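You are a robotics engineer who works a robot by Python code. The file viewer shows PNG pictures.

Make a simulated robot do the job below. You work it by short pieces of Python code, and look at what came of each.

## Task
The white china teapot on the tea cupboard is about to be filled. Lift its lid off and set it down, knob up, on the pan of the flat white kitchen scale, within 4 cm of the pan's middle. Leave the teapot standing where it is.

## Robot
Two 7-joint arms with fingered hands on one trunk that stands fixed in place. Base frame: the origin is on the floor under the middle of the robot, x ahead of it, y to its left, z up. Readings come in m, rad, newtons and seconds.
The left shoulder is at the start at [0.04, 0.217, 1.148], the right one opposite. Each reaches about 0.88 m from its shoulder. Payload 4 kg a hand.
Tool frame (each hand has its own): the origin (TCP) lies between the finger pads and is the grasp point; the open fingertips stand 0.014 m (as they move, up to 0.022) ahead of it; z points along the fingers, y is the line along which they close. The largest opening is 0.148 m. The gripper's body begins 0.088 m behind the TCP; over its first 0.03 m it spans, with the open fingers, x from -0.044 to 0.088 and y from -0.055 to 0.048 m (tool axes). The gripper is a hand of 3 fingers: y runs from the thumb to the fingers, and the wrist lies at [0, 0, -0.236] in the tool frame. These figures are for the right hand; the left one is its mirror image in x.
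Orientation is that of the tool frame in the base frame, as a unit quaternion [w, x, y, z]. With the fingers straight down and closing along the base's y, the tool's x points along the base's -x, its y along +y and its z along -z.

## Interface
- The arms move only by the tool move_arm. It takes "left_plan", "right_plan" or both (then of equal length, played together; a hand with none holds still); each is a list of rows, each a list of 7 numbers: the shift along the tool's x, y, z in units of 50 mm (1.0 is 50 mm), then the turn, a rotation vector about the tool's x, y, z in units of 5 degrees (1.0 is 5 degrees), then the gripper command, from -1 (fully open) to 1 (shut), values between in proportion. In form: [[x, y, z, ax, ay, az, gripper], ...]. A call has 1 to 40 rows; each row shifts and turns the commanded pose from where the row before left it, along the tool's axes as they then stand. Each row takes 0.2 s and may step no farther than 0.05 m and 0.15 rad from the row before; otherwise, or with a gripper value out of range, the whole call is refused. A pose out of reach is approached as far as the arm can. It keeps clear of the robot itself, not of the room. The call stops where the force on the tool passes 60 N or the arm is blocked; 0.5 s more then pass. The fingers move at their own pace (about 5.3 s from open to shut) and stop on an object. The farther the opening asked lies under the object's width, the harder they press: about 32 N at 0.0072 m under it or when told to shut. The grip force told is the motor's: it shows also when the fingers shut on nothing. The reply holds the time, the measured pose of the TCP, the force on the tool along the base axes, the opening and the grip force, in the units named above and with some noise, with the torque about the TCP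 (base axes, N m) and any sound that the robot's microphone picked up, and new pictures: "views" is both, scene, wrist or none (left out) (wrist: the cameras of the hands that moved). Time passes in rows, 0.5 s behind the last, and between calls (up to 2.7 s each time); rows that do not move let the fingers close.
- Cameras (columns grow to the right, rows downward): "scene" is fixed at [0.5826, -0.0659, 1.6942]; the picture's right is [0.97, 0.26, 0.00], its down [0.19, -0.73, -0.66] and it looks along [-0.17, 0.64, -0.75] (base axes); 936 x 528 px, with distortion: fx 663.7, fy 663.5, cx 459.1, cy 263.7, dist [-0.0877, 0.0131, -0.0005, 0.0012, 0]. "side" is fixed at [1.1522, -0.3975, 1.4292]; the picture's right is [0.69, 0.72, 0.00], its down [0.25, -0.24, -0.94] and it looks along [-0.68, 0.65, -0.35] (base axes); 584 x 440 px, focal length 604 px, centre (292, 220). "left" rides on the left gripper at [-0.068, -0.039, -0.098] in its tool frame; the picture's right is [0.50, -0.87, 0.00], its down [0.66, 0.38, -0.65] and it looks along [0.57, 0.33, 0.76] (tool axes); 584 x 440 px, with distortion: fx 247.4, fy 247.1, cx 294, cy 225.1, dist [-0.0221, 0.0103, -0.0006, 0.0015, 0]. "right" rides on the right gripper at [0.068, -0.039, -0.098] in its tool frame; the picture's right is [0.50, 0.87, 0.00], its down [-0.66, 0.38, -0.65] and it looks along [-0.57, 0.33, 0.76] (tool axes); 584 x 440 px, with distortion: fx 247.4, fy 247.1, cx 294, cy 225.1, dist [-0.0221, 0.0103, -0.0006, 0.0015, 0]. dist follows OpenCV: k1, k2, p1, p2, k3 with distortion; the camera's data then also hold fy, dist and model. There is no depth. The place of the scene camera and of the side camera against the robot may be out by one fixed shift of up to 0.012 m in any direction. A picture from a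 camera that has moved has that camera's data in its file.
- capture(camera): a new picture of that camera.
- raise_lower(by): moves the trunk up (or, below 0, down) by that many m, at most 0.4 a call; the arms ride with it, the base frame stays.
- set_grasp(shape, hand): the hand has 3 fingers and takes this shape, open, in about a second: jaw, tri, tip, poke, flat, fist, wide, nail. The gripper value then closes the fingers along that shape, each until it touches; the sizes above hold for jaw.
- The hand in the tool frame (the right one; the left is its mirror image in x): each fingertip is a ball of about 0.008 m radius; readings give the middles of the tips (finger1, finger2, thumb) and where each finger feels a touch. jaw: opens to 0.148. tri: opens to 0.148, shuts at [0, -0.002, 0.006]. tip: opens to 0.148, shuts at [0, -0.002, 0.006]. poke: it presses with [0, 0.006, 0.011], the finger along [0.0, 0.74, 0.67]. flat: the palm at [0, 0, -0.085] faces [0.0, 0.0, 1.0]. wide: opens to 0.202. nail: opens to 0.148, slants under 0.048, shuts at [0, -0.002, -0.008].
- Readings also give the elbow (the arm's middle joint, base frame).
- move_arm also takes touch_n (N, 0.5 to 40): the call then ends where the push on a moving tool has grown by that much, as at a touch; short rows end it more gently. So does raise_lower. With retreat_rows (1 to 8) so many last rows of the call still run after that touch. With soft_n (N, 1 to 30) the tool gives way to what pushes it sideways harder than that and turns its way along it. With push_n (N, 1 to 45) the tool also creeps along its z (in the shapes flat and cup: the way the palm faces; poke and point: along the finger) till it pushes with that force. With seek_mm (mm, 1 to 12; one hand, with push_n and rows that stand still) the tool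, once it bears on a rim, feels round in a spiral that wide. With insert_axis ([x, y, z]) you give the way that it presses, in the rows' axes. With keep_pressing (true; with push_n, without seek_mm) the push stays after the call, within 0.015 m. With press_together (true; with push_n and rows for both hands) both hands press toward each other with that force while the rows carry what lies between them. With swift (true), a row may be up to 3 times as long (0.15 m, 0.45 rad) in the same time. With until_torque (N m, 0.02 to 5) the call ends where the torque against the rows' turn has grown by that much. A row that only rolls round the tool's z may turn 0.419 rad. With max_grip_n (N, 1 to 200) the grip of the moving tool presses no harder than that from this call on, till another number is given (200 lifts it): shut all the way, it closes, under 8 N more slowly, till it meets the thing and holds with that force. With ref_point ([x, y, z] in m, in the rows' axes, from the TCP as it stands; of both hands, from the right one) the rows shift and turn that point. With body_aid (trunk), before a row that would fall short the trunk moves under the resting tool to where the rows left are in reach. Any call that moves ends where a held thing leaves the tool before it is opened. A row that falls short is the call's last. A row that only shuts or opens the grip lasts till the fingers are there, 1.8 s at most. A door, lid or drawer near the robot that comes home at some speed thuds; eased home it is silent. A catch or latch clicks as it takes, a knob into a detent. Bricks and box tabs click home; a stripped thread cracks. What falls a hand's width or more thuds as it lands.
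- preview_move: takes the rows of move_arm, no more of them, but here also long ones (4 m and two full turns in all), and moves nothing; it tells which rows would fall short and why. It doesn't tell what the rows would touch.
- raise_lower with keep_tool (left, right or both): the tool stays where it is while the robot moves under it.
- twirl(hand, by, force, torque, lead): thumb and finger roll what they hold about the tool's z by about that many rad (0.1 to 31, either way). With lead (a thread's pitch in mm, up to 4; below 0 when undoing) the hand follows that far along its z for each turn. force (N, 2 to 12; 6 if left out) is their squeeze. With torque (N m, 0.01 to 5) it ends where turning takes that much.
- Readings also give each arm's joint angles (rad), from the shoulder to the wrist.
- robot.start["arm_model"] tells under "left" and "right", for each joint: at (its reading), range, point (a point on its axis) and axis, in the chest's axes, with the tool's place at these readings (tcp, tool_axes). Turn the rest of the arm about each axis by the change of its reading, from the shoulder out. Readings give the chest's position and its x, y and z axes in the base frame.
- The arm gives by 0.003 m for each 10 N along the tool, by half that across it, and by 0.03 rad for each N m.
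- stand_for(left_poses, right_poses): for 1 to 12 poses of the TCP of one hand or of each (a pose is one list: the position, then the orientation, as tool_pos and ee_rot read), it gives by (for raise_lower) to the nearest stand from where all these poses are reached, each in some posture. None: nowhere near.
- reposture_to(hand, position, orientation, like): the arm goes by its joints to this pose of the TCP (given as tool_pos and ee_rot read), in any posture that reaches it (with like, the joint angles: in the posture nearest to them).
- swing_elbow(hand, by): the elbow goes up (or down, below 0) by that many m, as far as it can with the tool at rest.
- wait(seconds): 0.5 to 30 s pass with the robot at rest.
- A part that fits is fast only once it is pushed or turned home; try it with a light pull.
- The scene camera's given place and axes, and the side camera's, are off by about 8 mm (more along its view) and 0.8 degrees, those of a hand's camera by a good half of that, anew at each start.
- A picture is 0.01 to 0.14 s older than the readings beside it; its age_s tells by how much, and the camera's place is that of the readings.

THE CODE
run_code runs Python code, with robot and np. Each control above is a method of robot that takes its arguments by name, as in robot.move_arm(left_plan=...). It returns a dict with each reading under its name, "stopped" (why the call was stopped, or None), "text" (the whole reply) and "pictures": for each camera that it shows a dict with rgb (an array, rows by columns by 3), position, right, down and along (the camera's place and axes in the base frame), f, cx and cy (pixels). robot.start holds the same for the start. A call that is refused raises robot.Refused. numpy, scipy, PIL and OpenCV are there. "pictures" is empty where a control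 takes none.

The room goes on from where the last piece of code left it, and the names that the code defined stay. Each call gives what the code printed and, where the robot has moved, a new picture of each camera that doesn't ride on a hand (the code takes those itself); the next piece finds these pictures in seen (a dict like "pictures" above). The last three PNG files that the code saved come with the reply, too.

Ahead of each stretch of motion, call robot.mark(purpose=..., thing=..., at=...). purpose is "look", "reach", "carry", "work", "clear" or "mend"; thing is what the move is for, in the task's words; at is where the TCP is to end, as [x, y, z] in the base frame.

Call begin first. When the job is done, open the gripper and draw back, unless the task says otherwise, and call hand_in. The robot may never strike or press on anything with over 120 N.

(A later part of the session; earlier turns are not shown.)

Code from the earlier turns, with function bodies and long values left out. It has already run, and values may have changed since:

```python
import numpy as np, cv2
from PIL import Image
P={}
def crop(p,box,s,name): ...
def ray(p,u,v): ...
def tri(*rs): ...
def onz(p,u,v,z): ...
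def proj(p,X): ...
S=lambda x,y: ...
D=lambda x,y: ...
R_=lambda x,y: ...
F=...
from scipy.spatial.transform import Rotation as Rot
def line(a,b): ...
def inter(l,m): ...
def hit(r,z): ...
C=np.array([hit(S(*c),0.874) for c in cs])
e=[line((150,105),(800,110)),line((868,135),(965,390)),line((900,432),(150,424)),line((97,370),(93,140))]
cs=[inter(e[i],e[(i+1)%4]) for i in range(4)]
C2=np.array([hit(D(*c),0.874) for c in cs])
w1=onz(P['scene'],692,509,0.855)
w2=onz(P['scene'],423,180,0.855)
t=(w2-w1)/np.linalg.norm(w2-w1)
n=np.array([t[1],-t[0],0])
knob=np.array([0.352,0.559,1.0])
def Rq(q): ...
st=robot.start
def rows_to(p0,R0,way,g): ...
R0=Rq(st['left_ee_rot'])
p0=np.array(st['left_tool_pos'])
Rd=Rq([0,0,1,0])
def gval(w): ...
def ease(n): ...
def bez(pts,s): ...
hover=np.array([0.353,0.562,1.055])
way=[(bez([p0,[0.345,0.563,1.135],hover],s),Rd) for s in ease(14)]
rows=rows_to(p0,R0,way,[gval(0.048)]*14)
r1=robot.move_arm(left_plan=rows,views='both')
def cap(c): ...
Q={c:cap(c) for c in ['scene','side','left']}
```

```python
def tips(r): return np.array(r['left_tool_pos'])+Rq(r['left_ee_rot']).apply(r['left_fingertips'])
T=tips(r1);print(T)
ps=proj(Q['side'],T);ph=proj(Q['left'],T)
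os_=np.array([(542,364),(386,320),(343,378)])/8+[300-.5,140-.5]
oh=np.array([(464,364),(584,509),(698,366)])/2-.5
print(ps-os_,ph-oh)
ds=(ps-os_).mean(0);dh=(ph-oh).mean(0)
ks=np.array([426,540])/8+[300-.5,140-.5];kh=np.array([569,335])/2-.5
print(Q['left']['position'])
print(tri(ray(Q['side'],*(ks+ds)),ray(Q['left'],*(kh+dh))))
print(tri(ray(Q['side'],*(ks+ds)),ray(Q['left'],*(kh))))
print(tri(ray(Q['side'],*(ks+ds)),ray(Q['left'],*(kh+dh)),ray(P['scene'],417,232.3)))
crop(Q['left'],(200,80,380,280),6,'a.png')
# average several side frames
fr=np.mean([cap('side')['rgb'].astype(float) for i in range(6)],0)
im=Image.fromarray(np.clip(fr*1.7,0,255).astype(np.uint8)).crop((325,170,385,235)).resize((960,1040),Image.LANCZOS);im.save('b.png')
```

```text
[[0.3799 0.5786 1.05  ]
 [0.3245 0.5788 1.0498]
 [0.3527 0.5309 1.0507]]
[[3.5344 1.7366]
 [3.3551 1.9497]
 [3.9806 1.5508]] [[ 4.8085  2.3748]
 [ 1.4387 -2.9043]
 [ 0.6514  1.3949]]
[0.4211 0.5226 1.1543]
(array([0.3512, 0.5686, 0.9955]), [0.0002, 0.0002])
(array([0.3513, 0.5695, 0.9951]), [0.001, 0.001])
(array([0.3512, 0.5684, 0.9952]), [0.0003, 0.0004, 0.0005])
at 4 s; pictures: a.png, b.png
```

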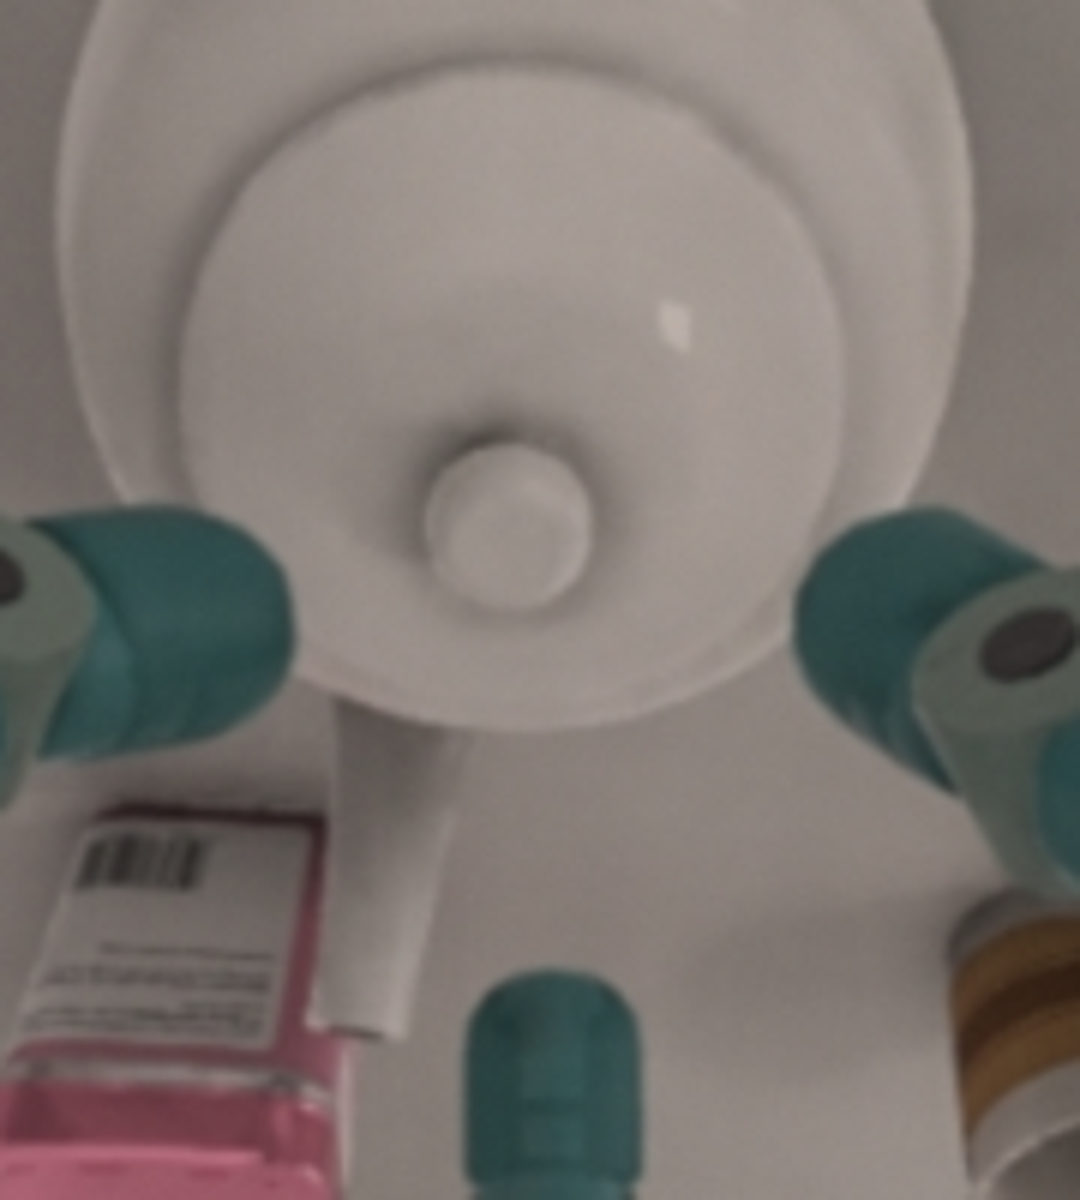

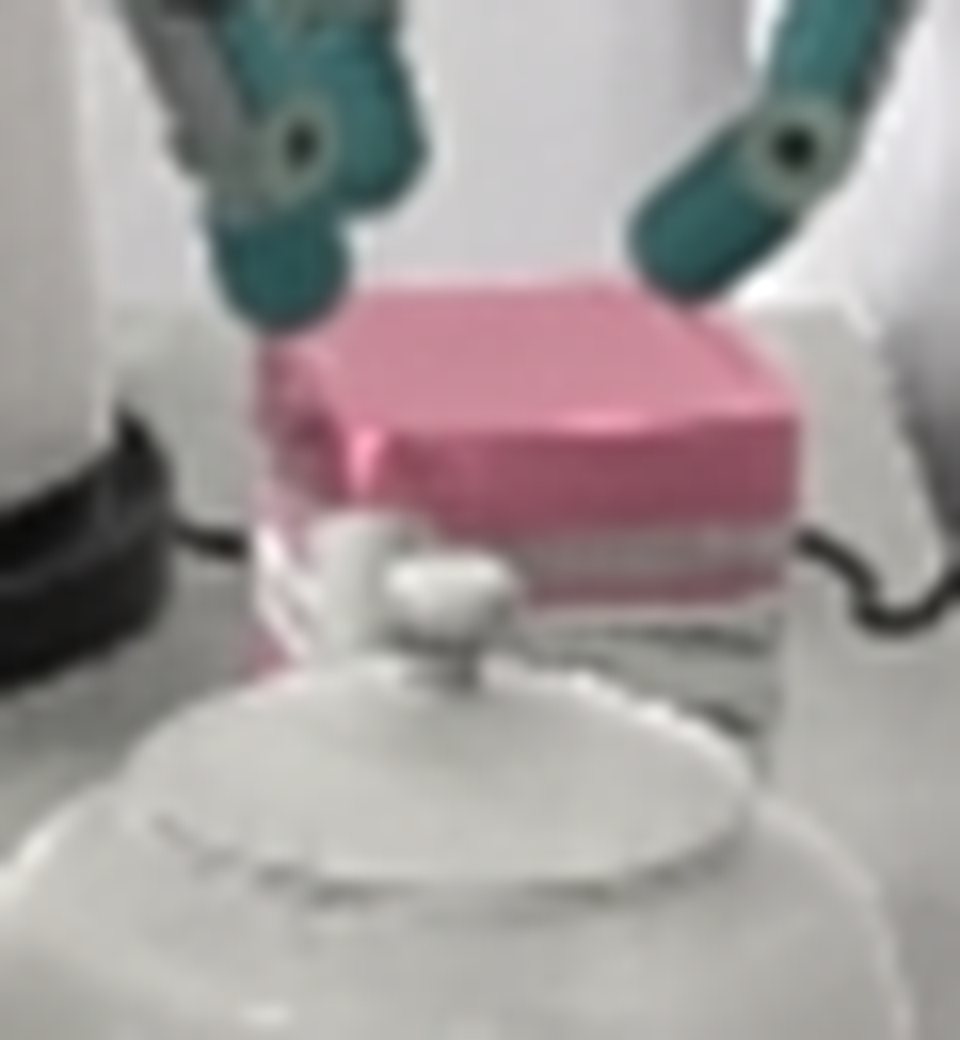

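```python
knob=np.array([0.3512,0.5685,0.9953])
grasp=np.array([0.3512,0.5685,1.000])
p1=np.array(r1['left_tool_pos'])
way=[(bez([p1,[*grasp[:2],1.035],grasp],s),Rd) for s in ease(8)]
rows=rows_to(p1,Rd,way,[gval(0.036)]*8)
robot.mark(purpose='reach',thing='teapot lid',at=grasp.tolist())
r2=robot.move_arm(left_plan=rows,touch_n=4,views='both');print(r2['text'])
def show(box=(325,170,385,235)):
    global Q
    Q={c:cap(c) for c in ['scene','side','left']}
    crop(Q['left'],(200,110,380,290),6,'a.png')
    fr=np.mean([cap('side')['rgb'].astype(float) for i in range(4)],0)
    im=Image.fromarray(np.clip(fr*1.7,0,255).astype(np.uint8)).crop(box);s=1000//max(im.size);im.resize((im.width*s,im.height*s),Image.LANCZOS).save('b.png');print('scale',s)
show()
print(tips(r2),(proj(Q['left'],np.vstack([tips(r2),knob,tips(r2).mean(0)]))-dh+.5-[200,110])*6)
```

```text
time_s: 7.0
left_tool_pos: [0.3505, 0.5689, 1.0008]
left_ee_rot: [0.0, 0.0, 1.0, -0.001]
left_force: [0.1, -0.7, -0.9]
left_moment: [0.02, -0.02, 0.01]
left_grip_width: 0.0369
left_gripper_force: 0.0
left_shape: jaw
left_fingertips: [[-0.0216, 0.0127, 0.0057], [0.0225, 0.0125, 0.0063], [-0.0006, -0.026, 0.006]]
left_joint angles: [1.541, 0.176, 1.239, 1.702, 0.602, 2.463, 1.881]
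left_elbow: [0.3944, 0.3091, 1.1473]
right_tool_pos: [0.4517, 0.0302, 1.1737]
right_ee_rot: [-0.002, 0.0, 1.0, -0.001]
right_force: [-0.5, 0.0, 0.3]
right_moment: [-0.02, 0.02, 0.02]
right_grip_width: 0.1483
right_gripper_force: 0.0
right_shape: jaw
right_fingertips: [[0.0708, 0.0404, 0.0059], [-0.0708, 0.0406, 0.0066], [0.0005, -0.0816, 0.0057]]
right_joint angles: [2.122, 0.105, -1.531, 1.351, -1.834, 2.215, 2.096]
right_elbow: [0.3502, -0.225, 1.3406]
left joints allow a turn about the tool's z of: [6.283, -1.396]
trunk travel left (down, up): [-0.319, 0.187]
chest position: [0.0052, 0.0021, 1.146]
chest axes: [[1.0, 0.0, -0.0046], [0.0, 1.0, -0.0016], [0.0046, 0.0016, 1.0]]
scale 15
[[0.3721 0.5816 0.9951]
 [0.328  0.5814 0.9945]
 [0.3511 0.5429 0.9949]] [[265.6444 482.5813]
 [538.9619 804.3157]
 [802.641  468.0032]
 [531.9175 595.9028]
 [535.4123 599.3111]]
at 7 s; pictures: scene, side, a.png, b.png
```

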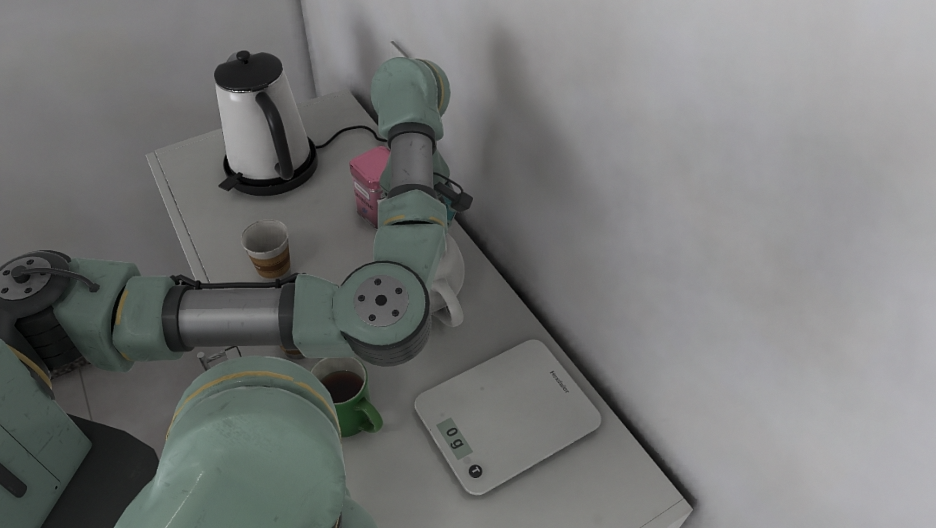

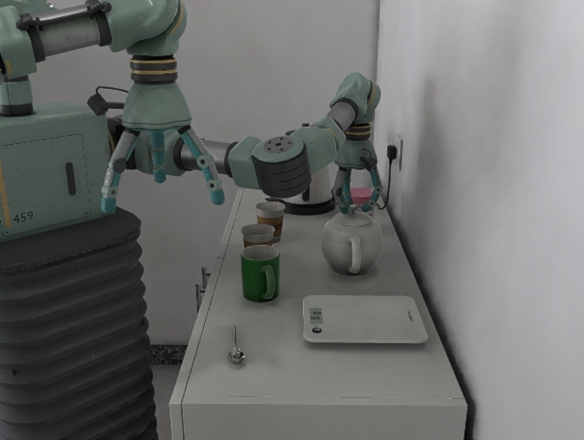

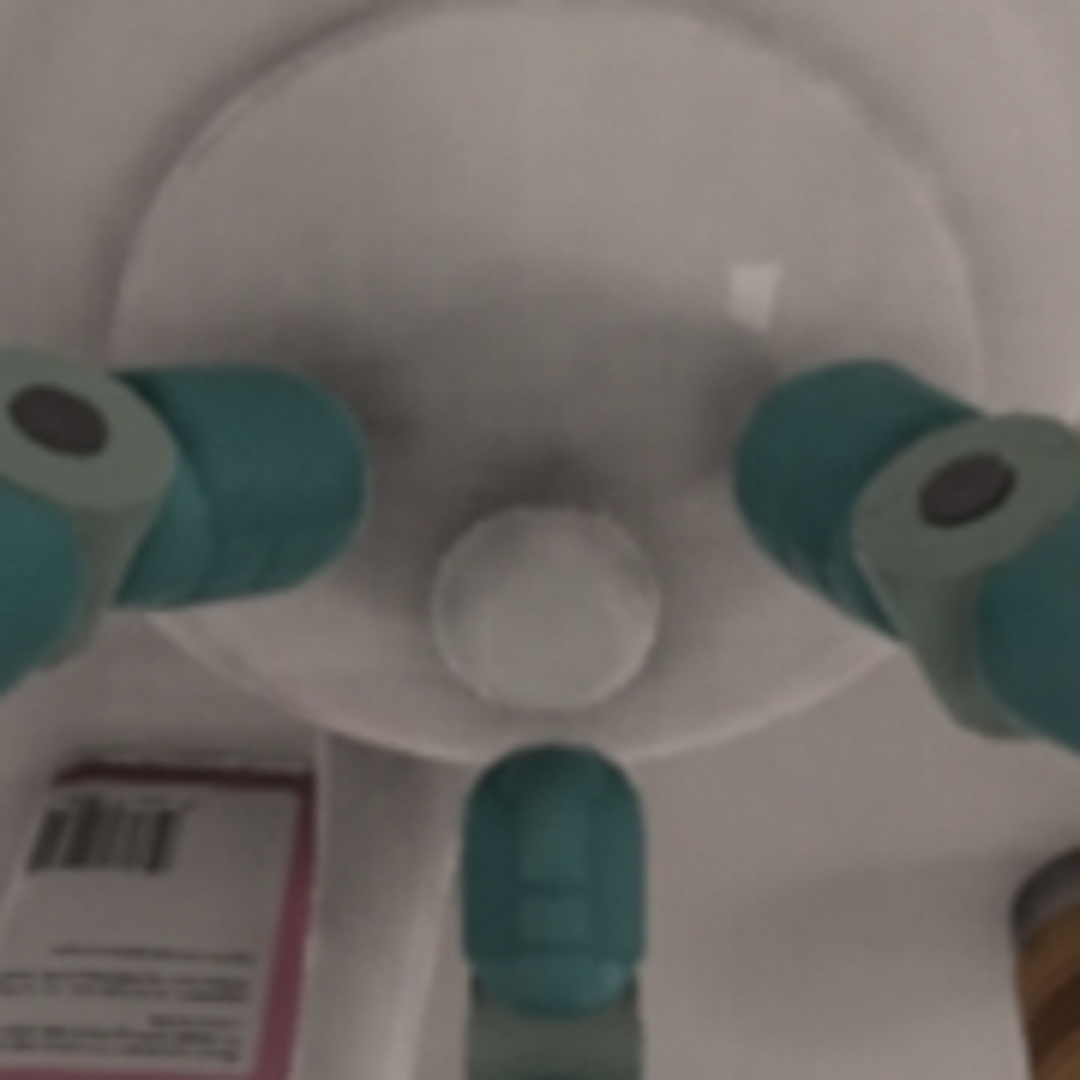

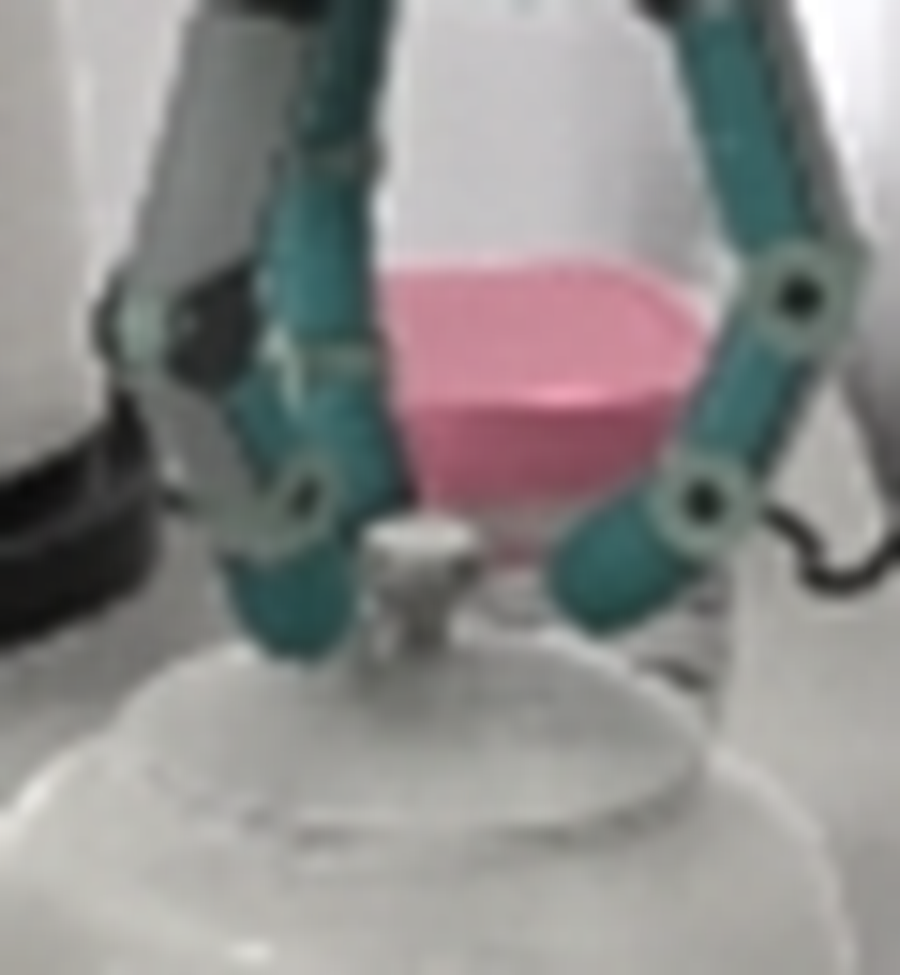

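```python
p2=np.array(r2['left_tool_pos'])
g2=p2+[-0.0004,-0.0007,-0.0016]
rows=rows_to(p2,Rd,[(g2,Rd)]*4,[1]*4)
robot.mark(purpose='reach',thing='teapot lid',at=g2.tolist())
r3=robot.move_arm(left_plan=rows,max_grip_n=12,views='both');print(r3['text'])
show()
```

```text
time_s: 8.4
left_tool_pos: [0.3507, 0.5675, 0.998]
left_ee_rot: [0.0, 0.0, 1.0, -0.001]
left_force: [-0.1, 0.8, -0.3]
left_mean force: [-0.04, 0.12, -0.05]
left_moment: [0.02, 0.02, -0.02]
left_grip_width: 0.0152
left_gripper_force: 11.5
left_shape: jaw
left_fingertips: [[-0.0141, 0.0085, 0.0047], [0.0139, 0.0082, 0.0053], [0.0005, -0.0128, 0.0057]]
left_touch: [[-0.0085, 0.0052, 0.005], [0.0088, 0.0052, 0.0046], [0.0, -0.008, 0.006]]
left_joint angles: [1.536, 0.173, 1.241, 1.709, 0.606, 2.463, 1.881]
left_elbow: [0.3935, 0.3086, 1.1443]
right_tool_pos: [0.4518, 0.0304, 1.1736]
right_ee_rot: [-0.002, 0.0, 1.0, -0.001]
right_force: [0.3, 0.4, 0.2]
right_mean force: [-0.17, 0.42, -0.01]
right_moment: [0.0, -0.01, -0.02]
right_grip_width: 0.1483
right_gripper_force: 0.1
right_shape: jaw
right_fingertips: [[0.0708, 0.0404, 0.0059], [-0.0708, 0.0406, 0.0066], [0.0005, -0.0816, 0.0057]]
right_joint angles: [2.122, 0.105, -1.531, 1.351, -1.834, 2.215, 2.096]
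right_elbow: [0.3502, -0.225, 1.3406]
left joints allow a turn about the tool's z of: [6.283, -1.396]
trunk travel left (down, up): [-0.319, 0.187]
chest position: [0.0052, 0.0022, 1.146]
chest axes: [[1.0, 0.0, -0.0047], [0.0, 1.0, -0.0017], [0.0047, 0.0017, 1.0]]
scale 15
at 8 s; pictures: scene, side, a.png, b.png
```

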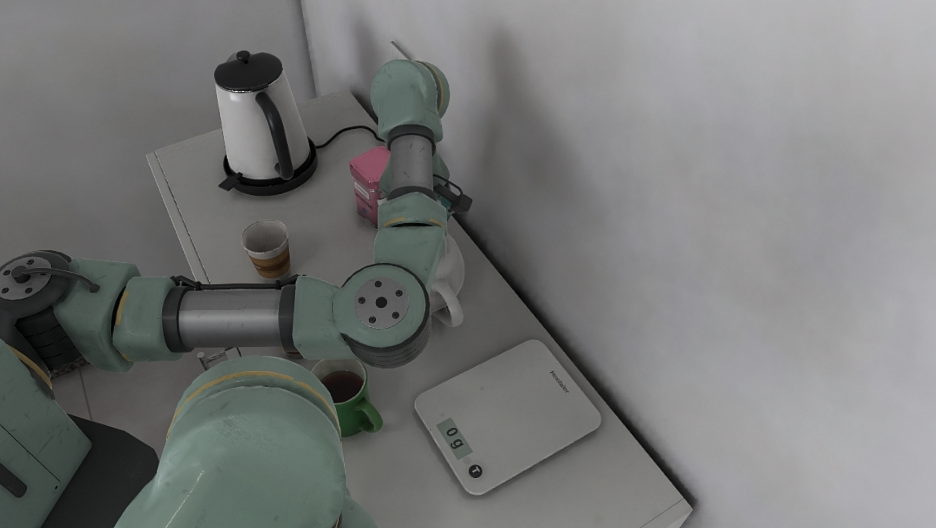

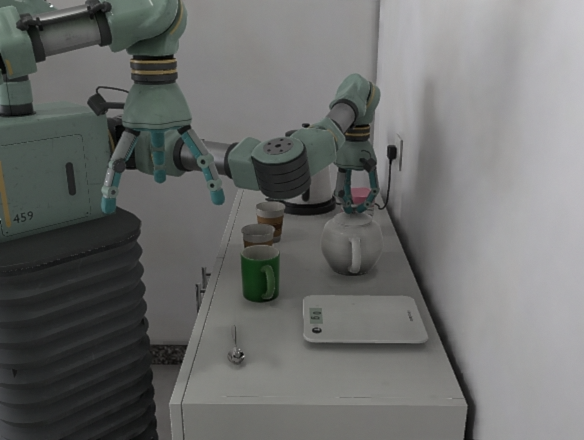

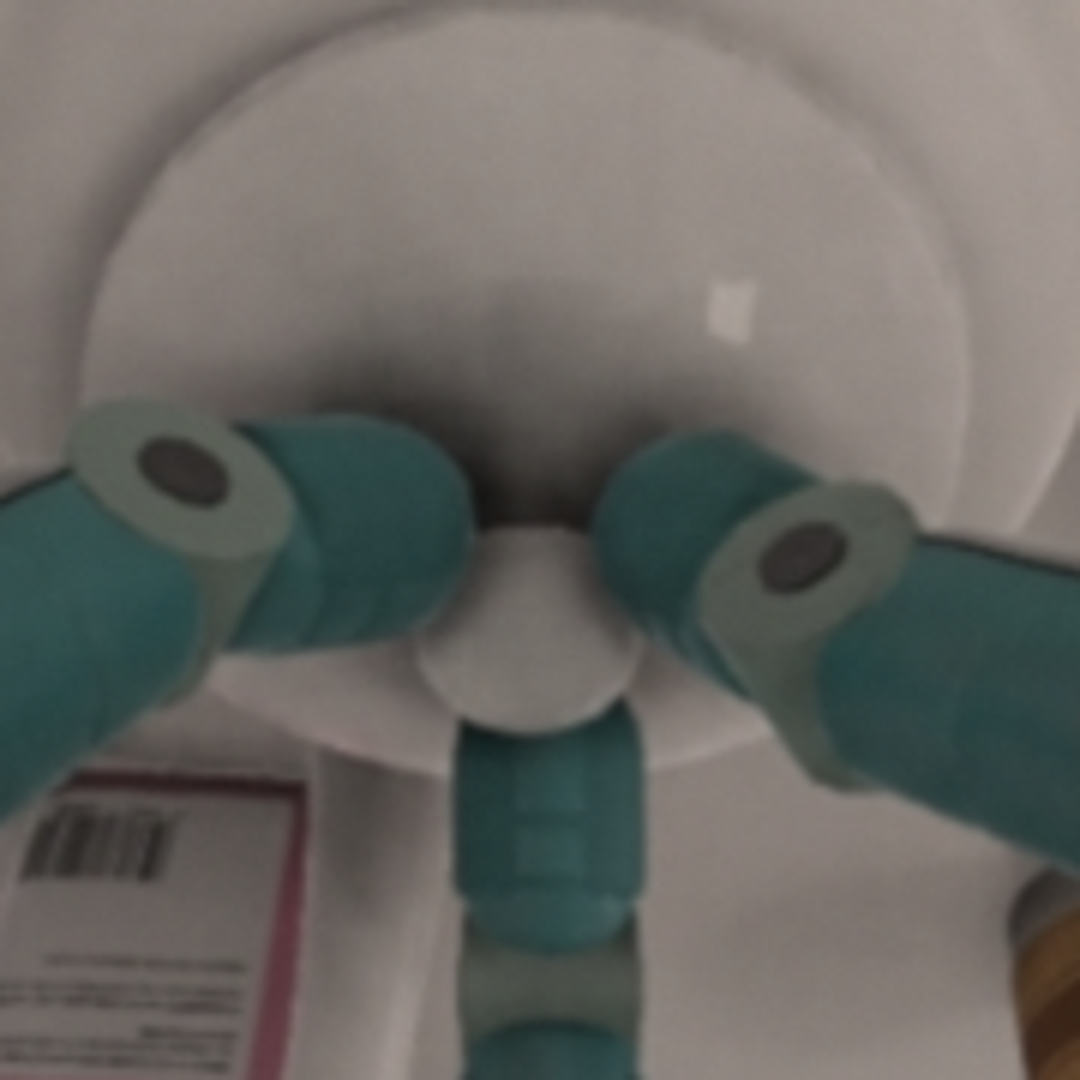

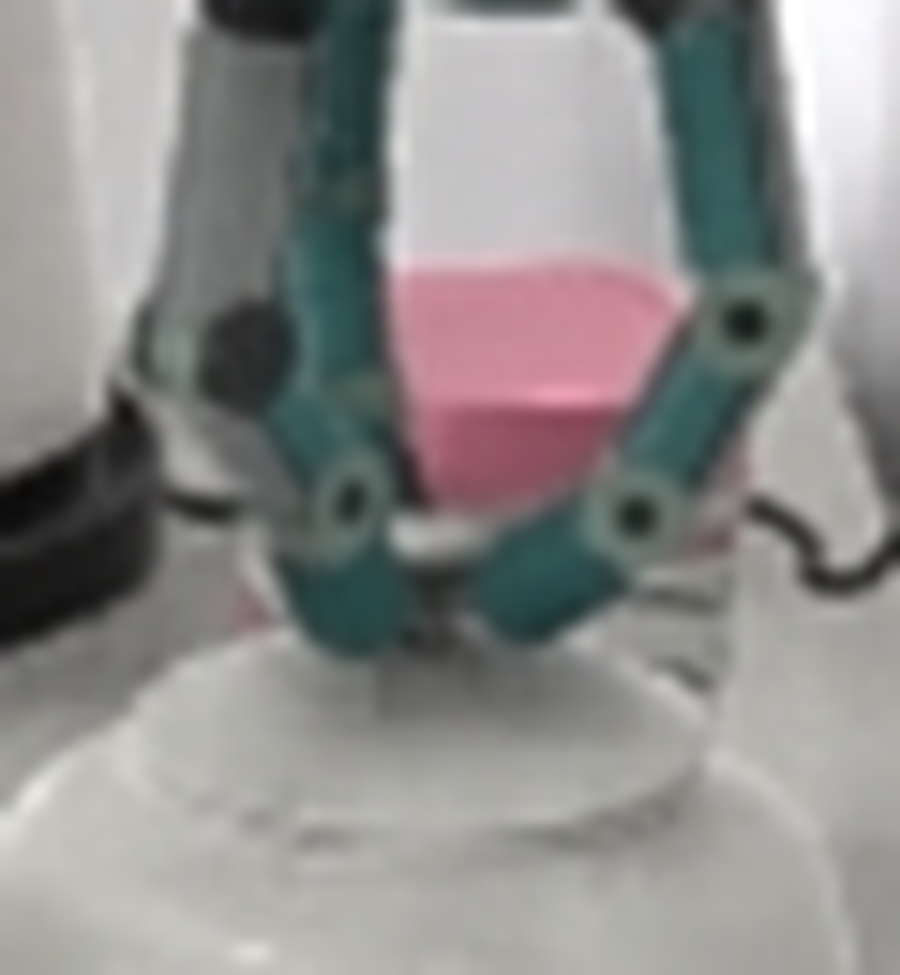

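```python
p3=np.array(r3['left_tool_pos'])
up=p3+[0,0,0.045]
rows=rows_to(p3,Rd,[(p3+(up-p3)*s,Rd) for s in ease(8)],[1]*8)
robot.mark(purpose='carry',thing='teapot lid',at=up.tolist())
r4=robot.move_arm(left_plan=rows,views='both');print(r4['text'])
show((310,160,400,280))
```

```text
time_s: 10.4
left_tool_pos: [0.3506, 0.5667, 1.0437]
left_ee_rot: [0.0, 0.0, 1.0, -0.001]
left_force: [0.1, -0.8, 0.2]
left_moment: [-0.01, -0.04, 0.0]
left_grip_width: 0.0151
left_gripper_force: 11.9
left_shape: jaw
left_fingertips: [[-0.0141, 0.0085, 0.0047], [0.0139, 0.0082, 0.0053], [0.0005, -0.0128, 0.0057]]
left_touch: [[-0.0083, 0.0054, 0.0054], [0.0095, 0.0045, 0.0053], [0.0001, -0.0083, 0.0057]]
left_joint angles: [1.649, 0.173, 1.208, 1.662, 0.499, 2.464, 1.887]
left_elbow: [0.3933, 0.3082, 1.1859]
right_tool_pos: [0.4517, 0.0302, 1.1737]
right_ee_rot: [-0.002, 0.0, 1.0, -0.001]
right_force: [-1.0, -0.1, 0.0]
right_moment: [0.0, 0.0, 0.01]
right_grip_width: 0.1483
right_gripper_force: 0.0
right_shape: jaw
right_fingertips: [[0.0708, 0.0404, 0.0059], [-0.0708, 0.0406, 0.0066], [0.0005, -0.0816, 0.0057]]
right_joint angles: [2.122, 0.105, -1.531, 1.351, -1.834, 2.215, 2.096]
right_elbow: [0.3502, -0.225, 1.3406]
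left joints allow a turn about the tool's z of: [6.283, -1.396]
trunk travel left (down, up): [-0.319, 0.187]
chest position: [0.0052, 0.0021, 1.146]
chest axes: [[1.0, 0.0, -0.0046], [0.0, 1.0, -0.0016], [0.0046, 0.0016, 1.0]]
scale 8
at 10 s; pictures: scene, side, a.png, b.png
```

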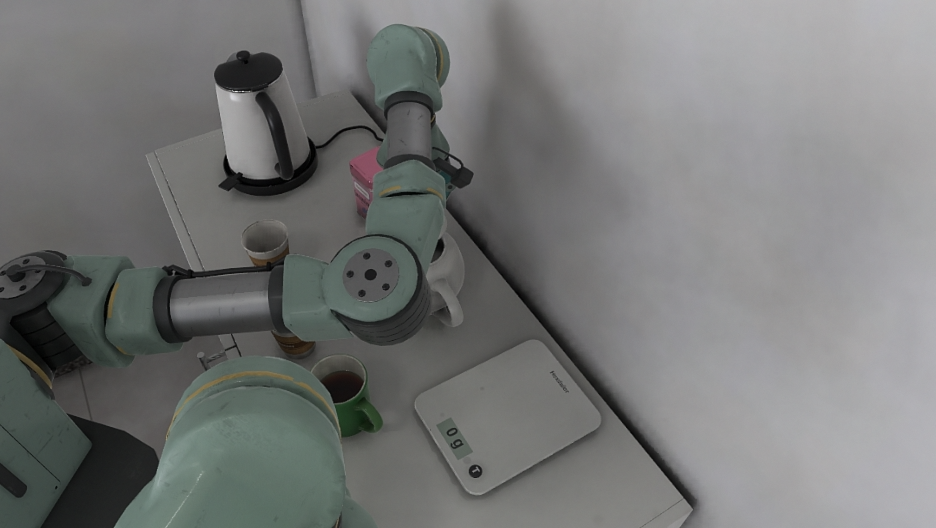

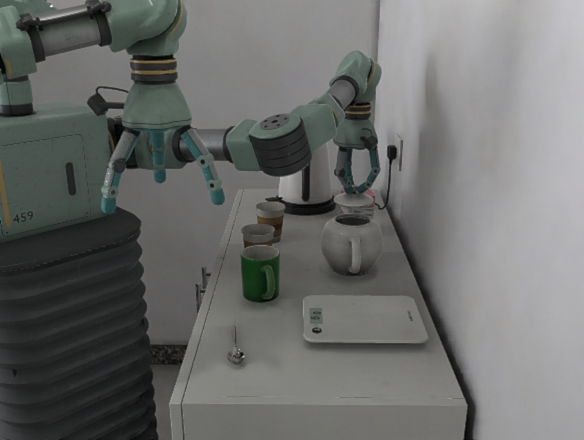

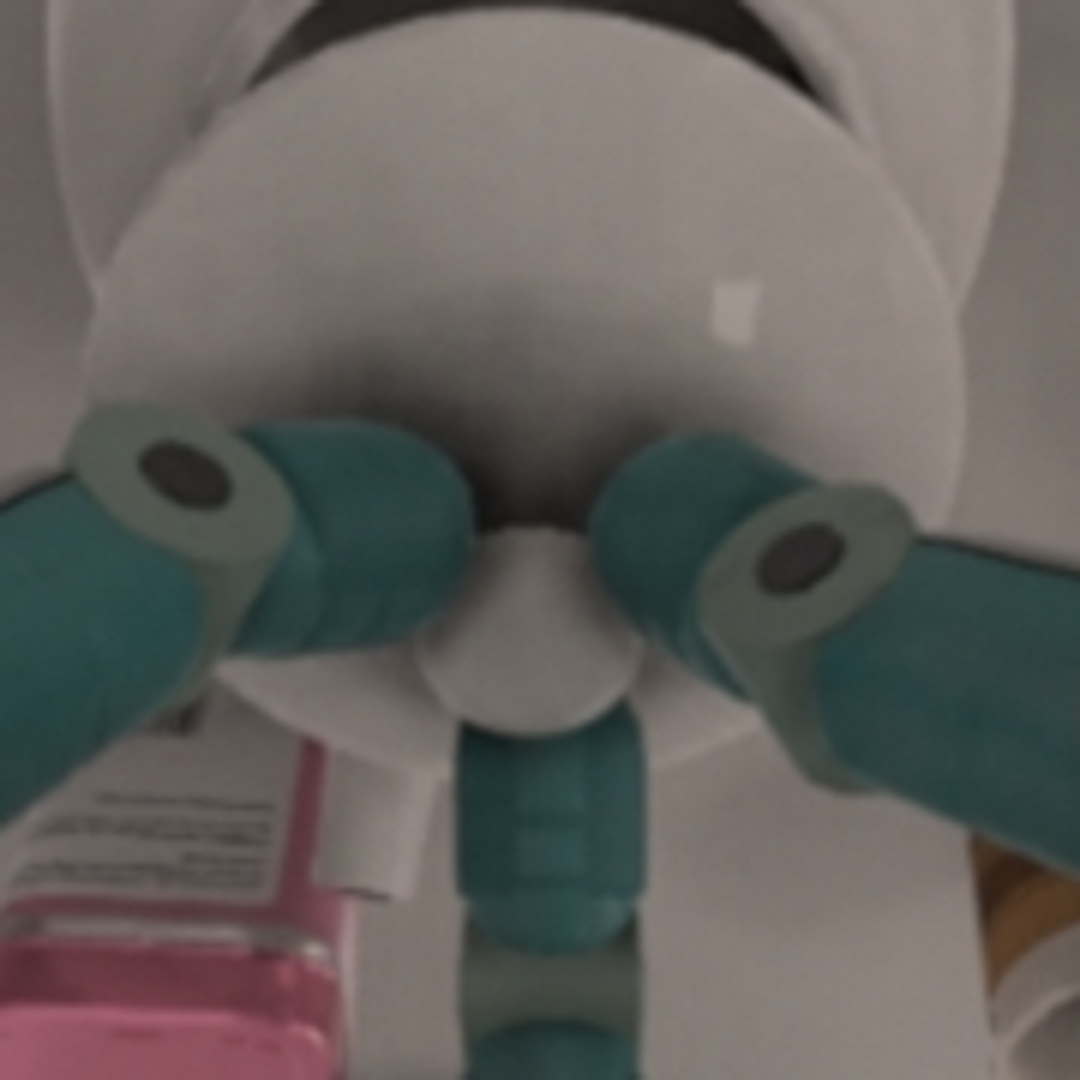

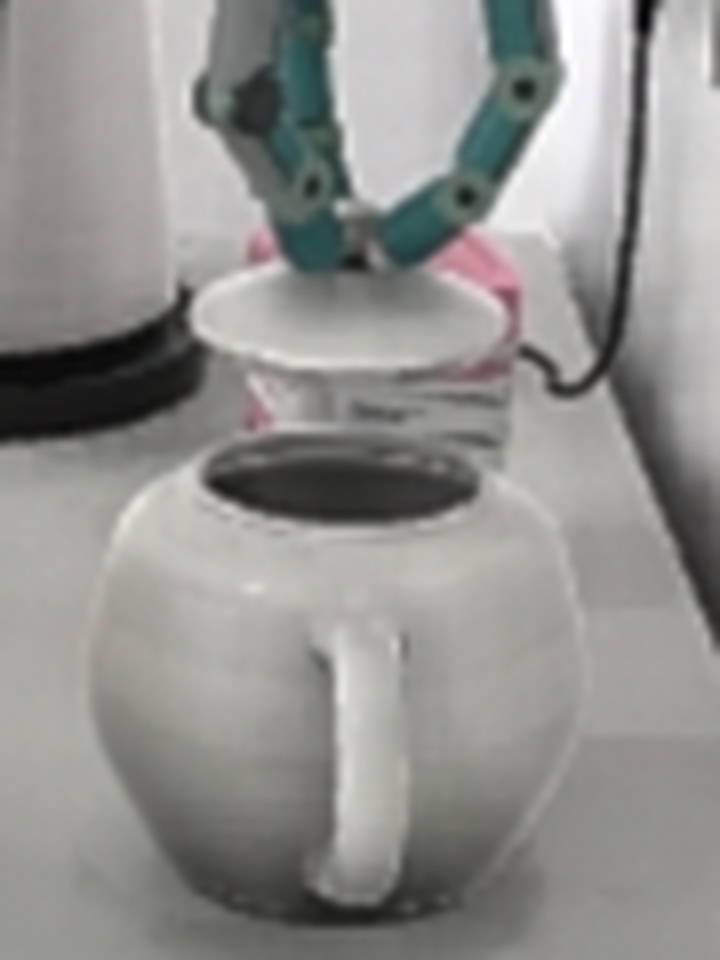

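```python
am=robot.start['arm_model']['left']
cp=np.array(r4['chest position']);ca=np.array(r4['chest axes'])
def fk(q):
    R=np.eye(3);t=np.zeros(3);pts=[];axs=[]
    for i in range(7):
        p=np.array(am['point'][i]);a=np.array(am['axis'][i]);a=a/np.linalg.norm(a)
        pts.append(R@p+t);axs.append(R@a)
        Ri=Rot.from_rotvec(a*(q[i]-am['at'][i])).as_matrix()
        t=R@(p-Ri@p)+t;R=R@Ri
    tcp=R@np.array(am['tcp'])+t;TR=R@np.array(am['tool_axes']).T
    return cp+tcp@ca,Rot.from_matrix(ca.T@TR),cp+np.array(pts)@ca,np.array(axs)@ca
def ik(q,p,R):
    q=np.array(q,float)
    for k in range(30):
        x,Rx,pts,axs=fk(q)
        e=np.r_[p-x,(R*Rx.inv()).as_rotvec()]
        if np.linalg.norm(e)<1e-5:break
        J=np.vstack([np.cross(axs,x-pts).T,axs.T])
        q+=np.linalg.pinv(J)@e
    return q
q=np.array(st['left_joint angles'])
for s in ease(14): q=ik(q,bez([p0,[0.345,0.563,1.135],hover],s),Rd)
print(q,r1['left_joint angles'],fk(q)[2][3],r1['left_elbow'])
D2=lambda x,y:ray(P['side'],290+x/7-.5+ds[0],280+y/7-.5+ds[1]+0.3)
for k,(a,b,c) in F.items(): print(k,tri(S(*a),D2(*b),R_(*c)))
e=[line((110,340),(630,78)),line((715,92),(990,425)),line((980,518),(425,843)),line((330,822),(82,435))]
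C=np.array([hit(S(*inter(e[i],e[(i+1)%4])),0.868) for i in range(4)]);print(C.mean(0))
print('mug top',tri(ray(P['scene'],340,379),ray(P['side'],260+ds[0],252.5+ds[1])))
p4=np.array(r4['left_tool_pos']);mid=C.mean(0)
tgt=np.array([mid[0]+0.004,mid[1]+0.004,0.925])
for yaw in [0,-20,-40]:
    q=np.array(r4['left_joint angles']);print('yaw',yaw)
    way=[(bez([p4,p4+[0.10,-0.10,0.005],[tgt[0],tgt[1],1.01],tgt],s),Rot.from_euler('z',yaw*s,degrees=True)*Rd) for s in ease(14)]
    for i,(p,R) in enumerate(way):
        q=ik(q,p,R);x,_,pts,axs=fk(q)
        if i%2: print(p,'elbow',pts[3],axs[3],'d tip',round(np.linalg.norm(pts[3]-[0.381,0.071,1.168]),3))
    print(q,robot.preview_move(left_plan=rows_to(p4,Rd,way,[1]*14))['text'])
```

```text
[1.678  0.1601 1.208  1.6373 0.4857 2.4546 1.9226] [1.688, 0.161, 1.206, 1.651, 0.475, 2.452, 1.906] [0.3936 0.3026 1.1954] [0.3913, 0.3047, 1.1995]
T (array([0.509 , 0.2886, 0.8686]), [0.0012, 0.0024, 0.003])
d1 (array([0.4403, 0.3412, 0.8668]), [0.0014, 0.0017, 0.0027])
d2 (array([0.4565, 0.3579, 0.8664]), [0.0012, 0.0023, 0.0026])
d3 (array([0.4991, 0.3154, 0.8675]), [0.0009, 0.0022, 0.0027])
d4 (array([0.4829, 0.2987, 0.8671]), [0.0014, 0.0022, 0.0028])
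logo (array([0.5927, 0.4524, 0.868 ]), [0.0013, 0.0023, 0.0022])
speck (array([0.4876, 0.4137, 0.8666]), [0.0009, 0.002, 0.0019])
[0.5314 0.3868 0.868 ]
mug top (array([0.3163, 0.3301, 0.9486]), [0.0014, 0.0014])
yaw 0
[0.3653 0.552  1.0441] elbow [0.3975 0.2928 1.1808] [-0.0123 -0.3582  0.9336] d tip 0.223
[0.405  0.5131 1.0419] elbow [0.4043 0.2543 1.1724] [-0.026  -0.3763  0.9262] d tip 0.185
[0.4562 0.464  1.0296] elbow [0.4071 0.213  1.153 ] [-0.0191 -0.4053  0.914 ] d tip 0.145
[0.5011 0.4222 1.0033] elbow [0.4051 0.1873 1.122 ] [ 0.0244 -0.4539  0.8907] d tip 0.127
[0.5269 0.3985 0.9681] elbow [0.4001 0.1795 1.0854] [ 0.0928 -0.5148  0.8523] d tip 0.138
[0.5348 0.3914 0.9373] elbow [0.3936 0.1812 1.0548] [ 0.1557 -0.5618  0.8125] d tip 0.159
[0.5354 0.3908 0.925 ] elbow [0.3905 0.1831 1.0427] [ 0.1814 -0.5785  0.7953] d tip 0.168
[ 1.2339 -0.1582  0.9452  1.4483  0.7443  2.8438  2.3647] every row is in reach
left fingertips at the last pose, as now bent (base frame): [[0.55, 0.399, 0.92], [0.522, 0.399, 0.92], [0.536, 0.378, 0.919]]
yaw -20
[0.3653 0.552  1.0441] elbow [0.3975 0.2925 1.1816] [-0.0151 -0.3558  0.9345] d tip 0.223
[0.405  0.5131 1.0419] elbow [0.4042 0.2532 1.1751] [-0.0352 -0.3665  0.9297] d tip 0.184
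[0.4562 0.464  1.0296] elbow [0.4069 0.2109 1.158 ] [-0.0339 -0.3845  0.9225] d tip 0.143
[0.5011 0.4222 1.0033] elbow [0.4053 0.1838 1.1292] [ 0.0062 -0.4206  0.9072] d tip 0.122
[0.5269 0.3985 0.9681] elbow [0.401  0.1743 1.0946] [ 0.0725 -0.4693  0.8801] d tip 0.128
[0.5348 0.3914 0.9373] elbow [0.3956 0.1742 1.0658] [ 0.134  -0.5064  0.8519] d tip 0.146
[0.5354 0.3908 0.925 ] elbow [0.3929 0.1752 1.0545] [ 0.1592 -0.519   0.8399] d tip 0.155
[ 1.2716 -0.1831  1.0151  1.4482  0.8325  2.6753  2.1413] every row is in reach
left fingertips at the last pose, as now bent (base frame): [[0.551, 0.394, 0.92], [0.525, 0.404, 0.92], [0.531, 0.379, 0.919]]
yaw -40
[0.3653 0.552  1.0441] elbow [0.3975 0.2922 1.1823] [-0.018  -0.3533  0.9353] d tip 0.222
[0.405  0.5131 1.0419] elbow [0.4041 0.2522 1.1779] [-0.0447 -0.3564  0.9333] d tip 0.183
[0.4562 0.464  1.0296] elbow [0.4067 0.2087 1.1634] [-0.0498 -0.3619  0.9309] d tip 0.14
[0.5011 0.4222 1.0033] elbow [0.4052 0.1802 1.1375] [-0.0144 -0.3818  0.9241] d tip 0.116
[0.5269 0.3985 0.9681] elbow [0.4017 0.1686 1.1062] [ 0.0477 -0.4122  0.9099] d tip 0.117
[0.5348 0.3914 0.9373] elbow [0.3976 0.1663 1.0804] [ 0.1058 -0.4331  0.8951] d tip 0.131
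[0.5354 0.3908 0.925 ] elbow [0.3956 0.1665 1.0703] [ 0.1297 -0.4391  0.889 ] d tip 0.137
[ 1.322  -0.2107  1.1054  1.4482  0.8885  2.5135  1.8977] every row is in reach
left fingertips at the last pose, as now bent (base frame): [[0.551, 0.388, 0.92], [0.53, 0.406, 0.92], [0.527, 0.381, 0.919]]
at 10 s; pictures: scene, side
```

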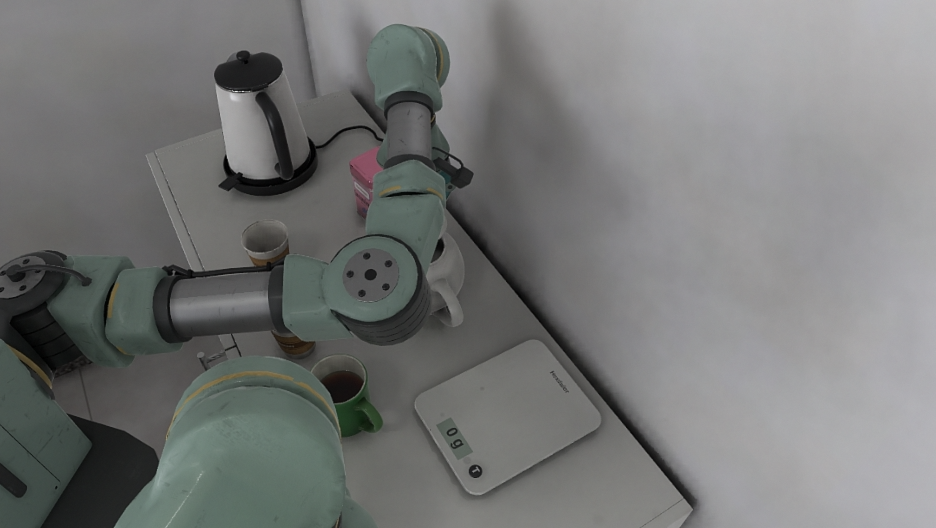

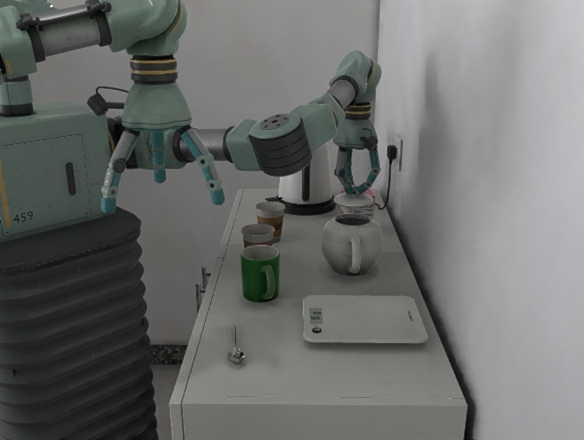

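```python
tgt=np.array([0.536,0.392,0.920]);yaw=-20
Rp=Rot.from_euler('z',yaw,degrees=True)*Rd
way=[(bez([p4,p4+[0.10,-0.10,0.005],[tgt[0],tgt[1],1.00],tgt],s),Rot.from_euler('z',yaw*s,degrees=True)*Rd) for s in ease(18)]
rows=rows_to(p4,Rd,way,[1]*18)
robot.mark(purpose='carry',thing='teapot lid',at=[0.536,0.392,0.904])
r5=robot.move_arm(left_plan=rows,views='both');print(r5['text'])
show((295,240,435,355))
crop(Q['left'],(0,0,584,440),2,'c.png')
```

```text
time_s: 14.3
left_tool_pos: [0.5359, 0.3914, 0.9208]
left_ee_rot: [-0.001, 0.173, 0.985, -0.002]
left_force: [-0.5, -0.1, -0.7]
left_moment: [0.01, -0.01, 0.01]
left_grip_width: 0.0166
left_gripper_force: 11.6
left_shape: jaw
left_fingertips: [[-0.0141, 0.0085, 0.0047], [0.0131, 0.0089, 0.0052], [0.0002, -0.0143, 0.0055]]
left_touch: [[-0.0093, 0.0054, 0.0051], [0.008, 0.0067, 0.0045], [-0.0004, -0.0081, 0.0054]]
left_joint angles: [1.3, -0.206, 1.079, 1.466, 0.871, 2.564, 2.204]
left_elbow: [0.393, 0.167, 1.065]
right_tool_pos: [0.4517, 0.03, 1.1737]
right_ee_rot: [-0.002, 0.0, 1.0, -0.001]
right_force: [0.7, -0.6, -0.6]
right_moment: [0.02, -0.01, -0.03]
right_grip_width: 0.1483
right_gripper_force: 0.0
right_shape: jaw
right_fingertips: [[0.0708, 0.0404, 0.0059], [-0.0708, 0.0406, 0.0066], [0.0005, -0.0816, 0.0057]]
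right_joint angles: [2.126, 0.101, -1.531, 1.347, -1.833, 2.217, 2.094]
right_elbow: [0.3534, -0.2231, 1.34]
left joints allow a turn about the tool's z of: [6.283, -0.873]
trunk travel left (down, up): [-0.319, 0.187]
chest position: [0.0046, 0.0001, 1.1468]
chest axes: [[1.0, 0.0, -0.0051], [0.0, 1.0, -0.0008], [0.0051, 0.0008, 1.0]]
scale 7
at 14 s; pictures: scene, side, a.png, b.png, c.png
```

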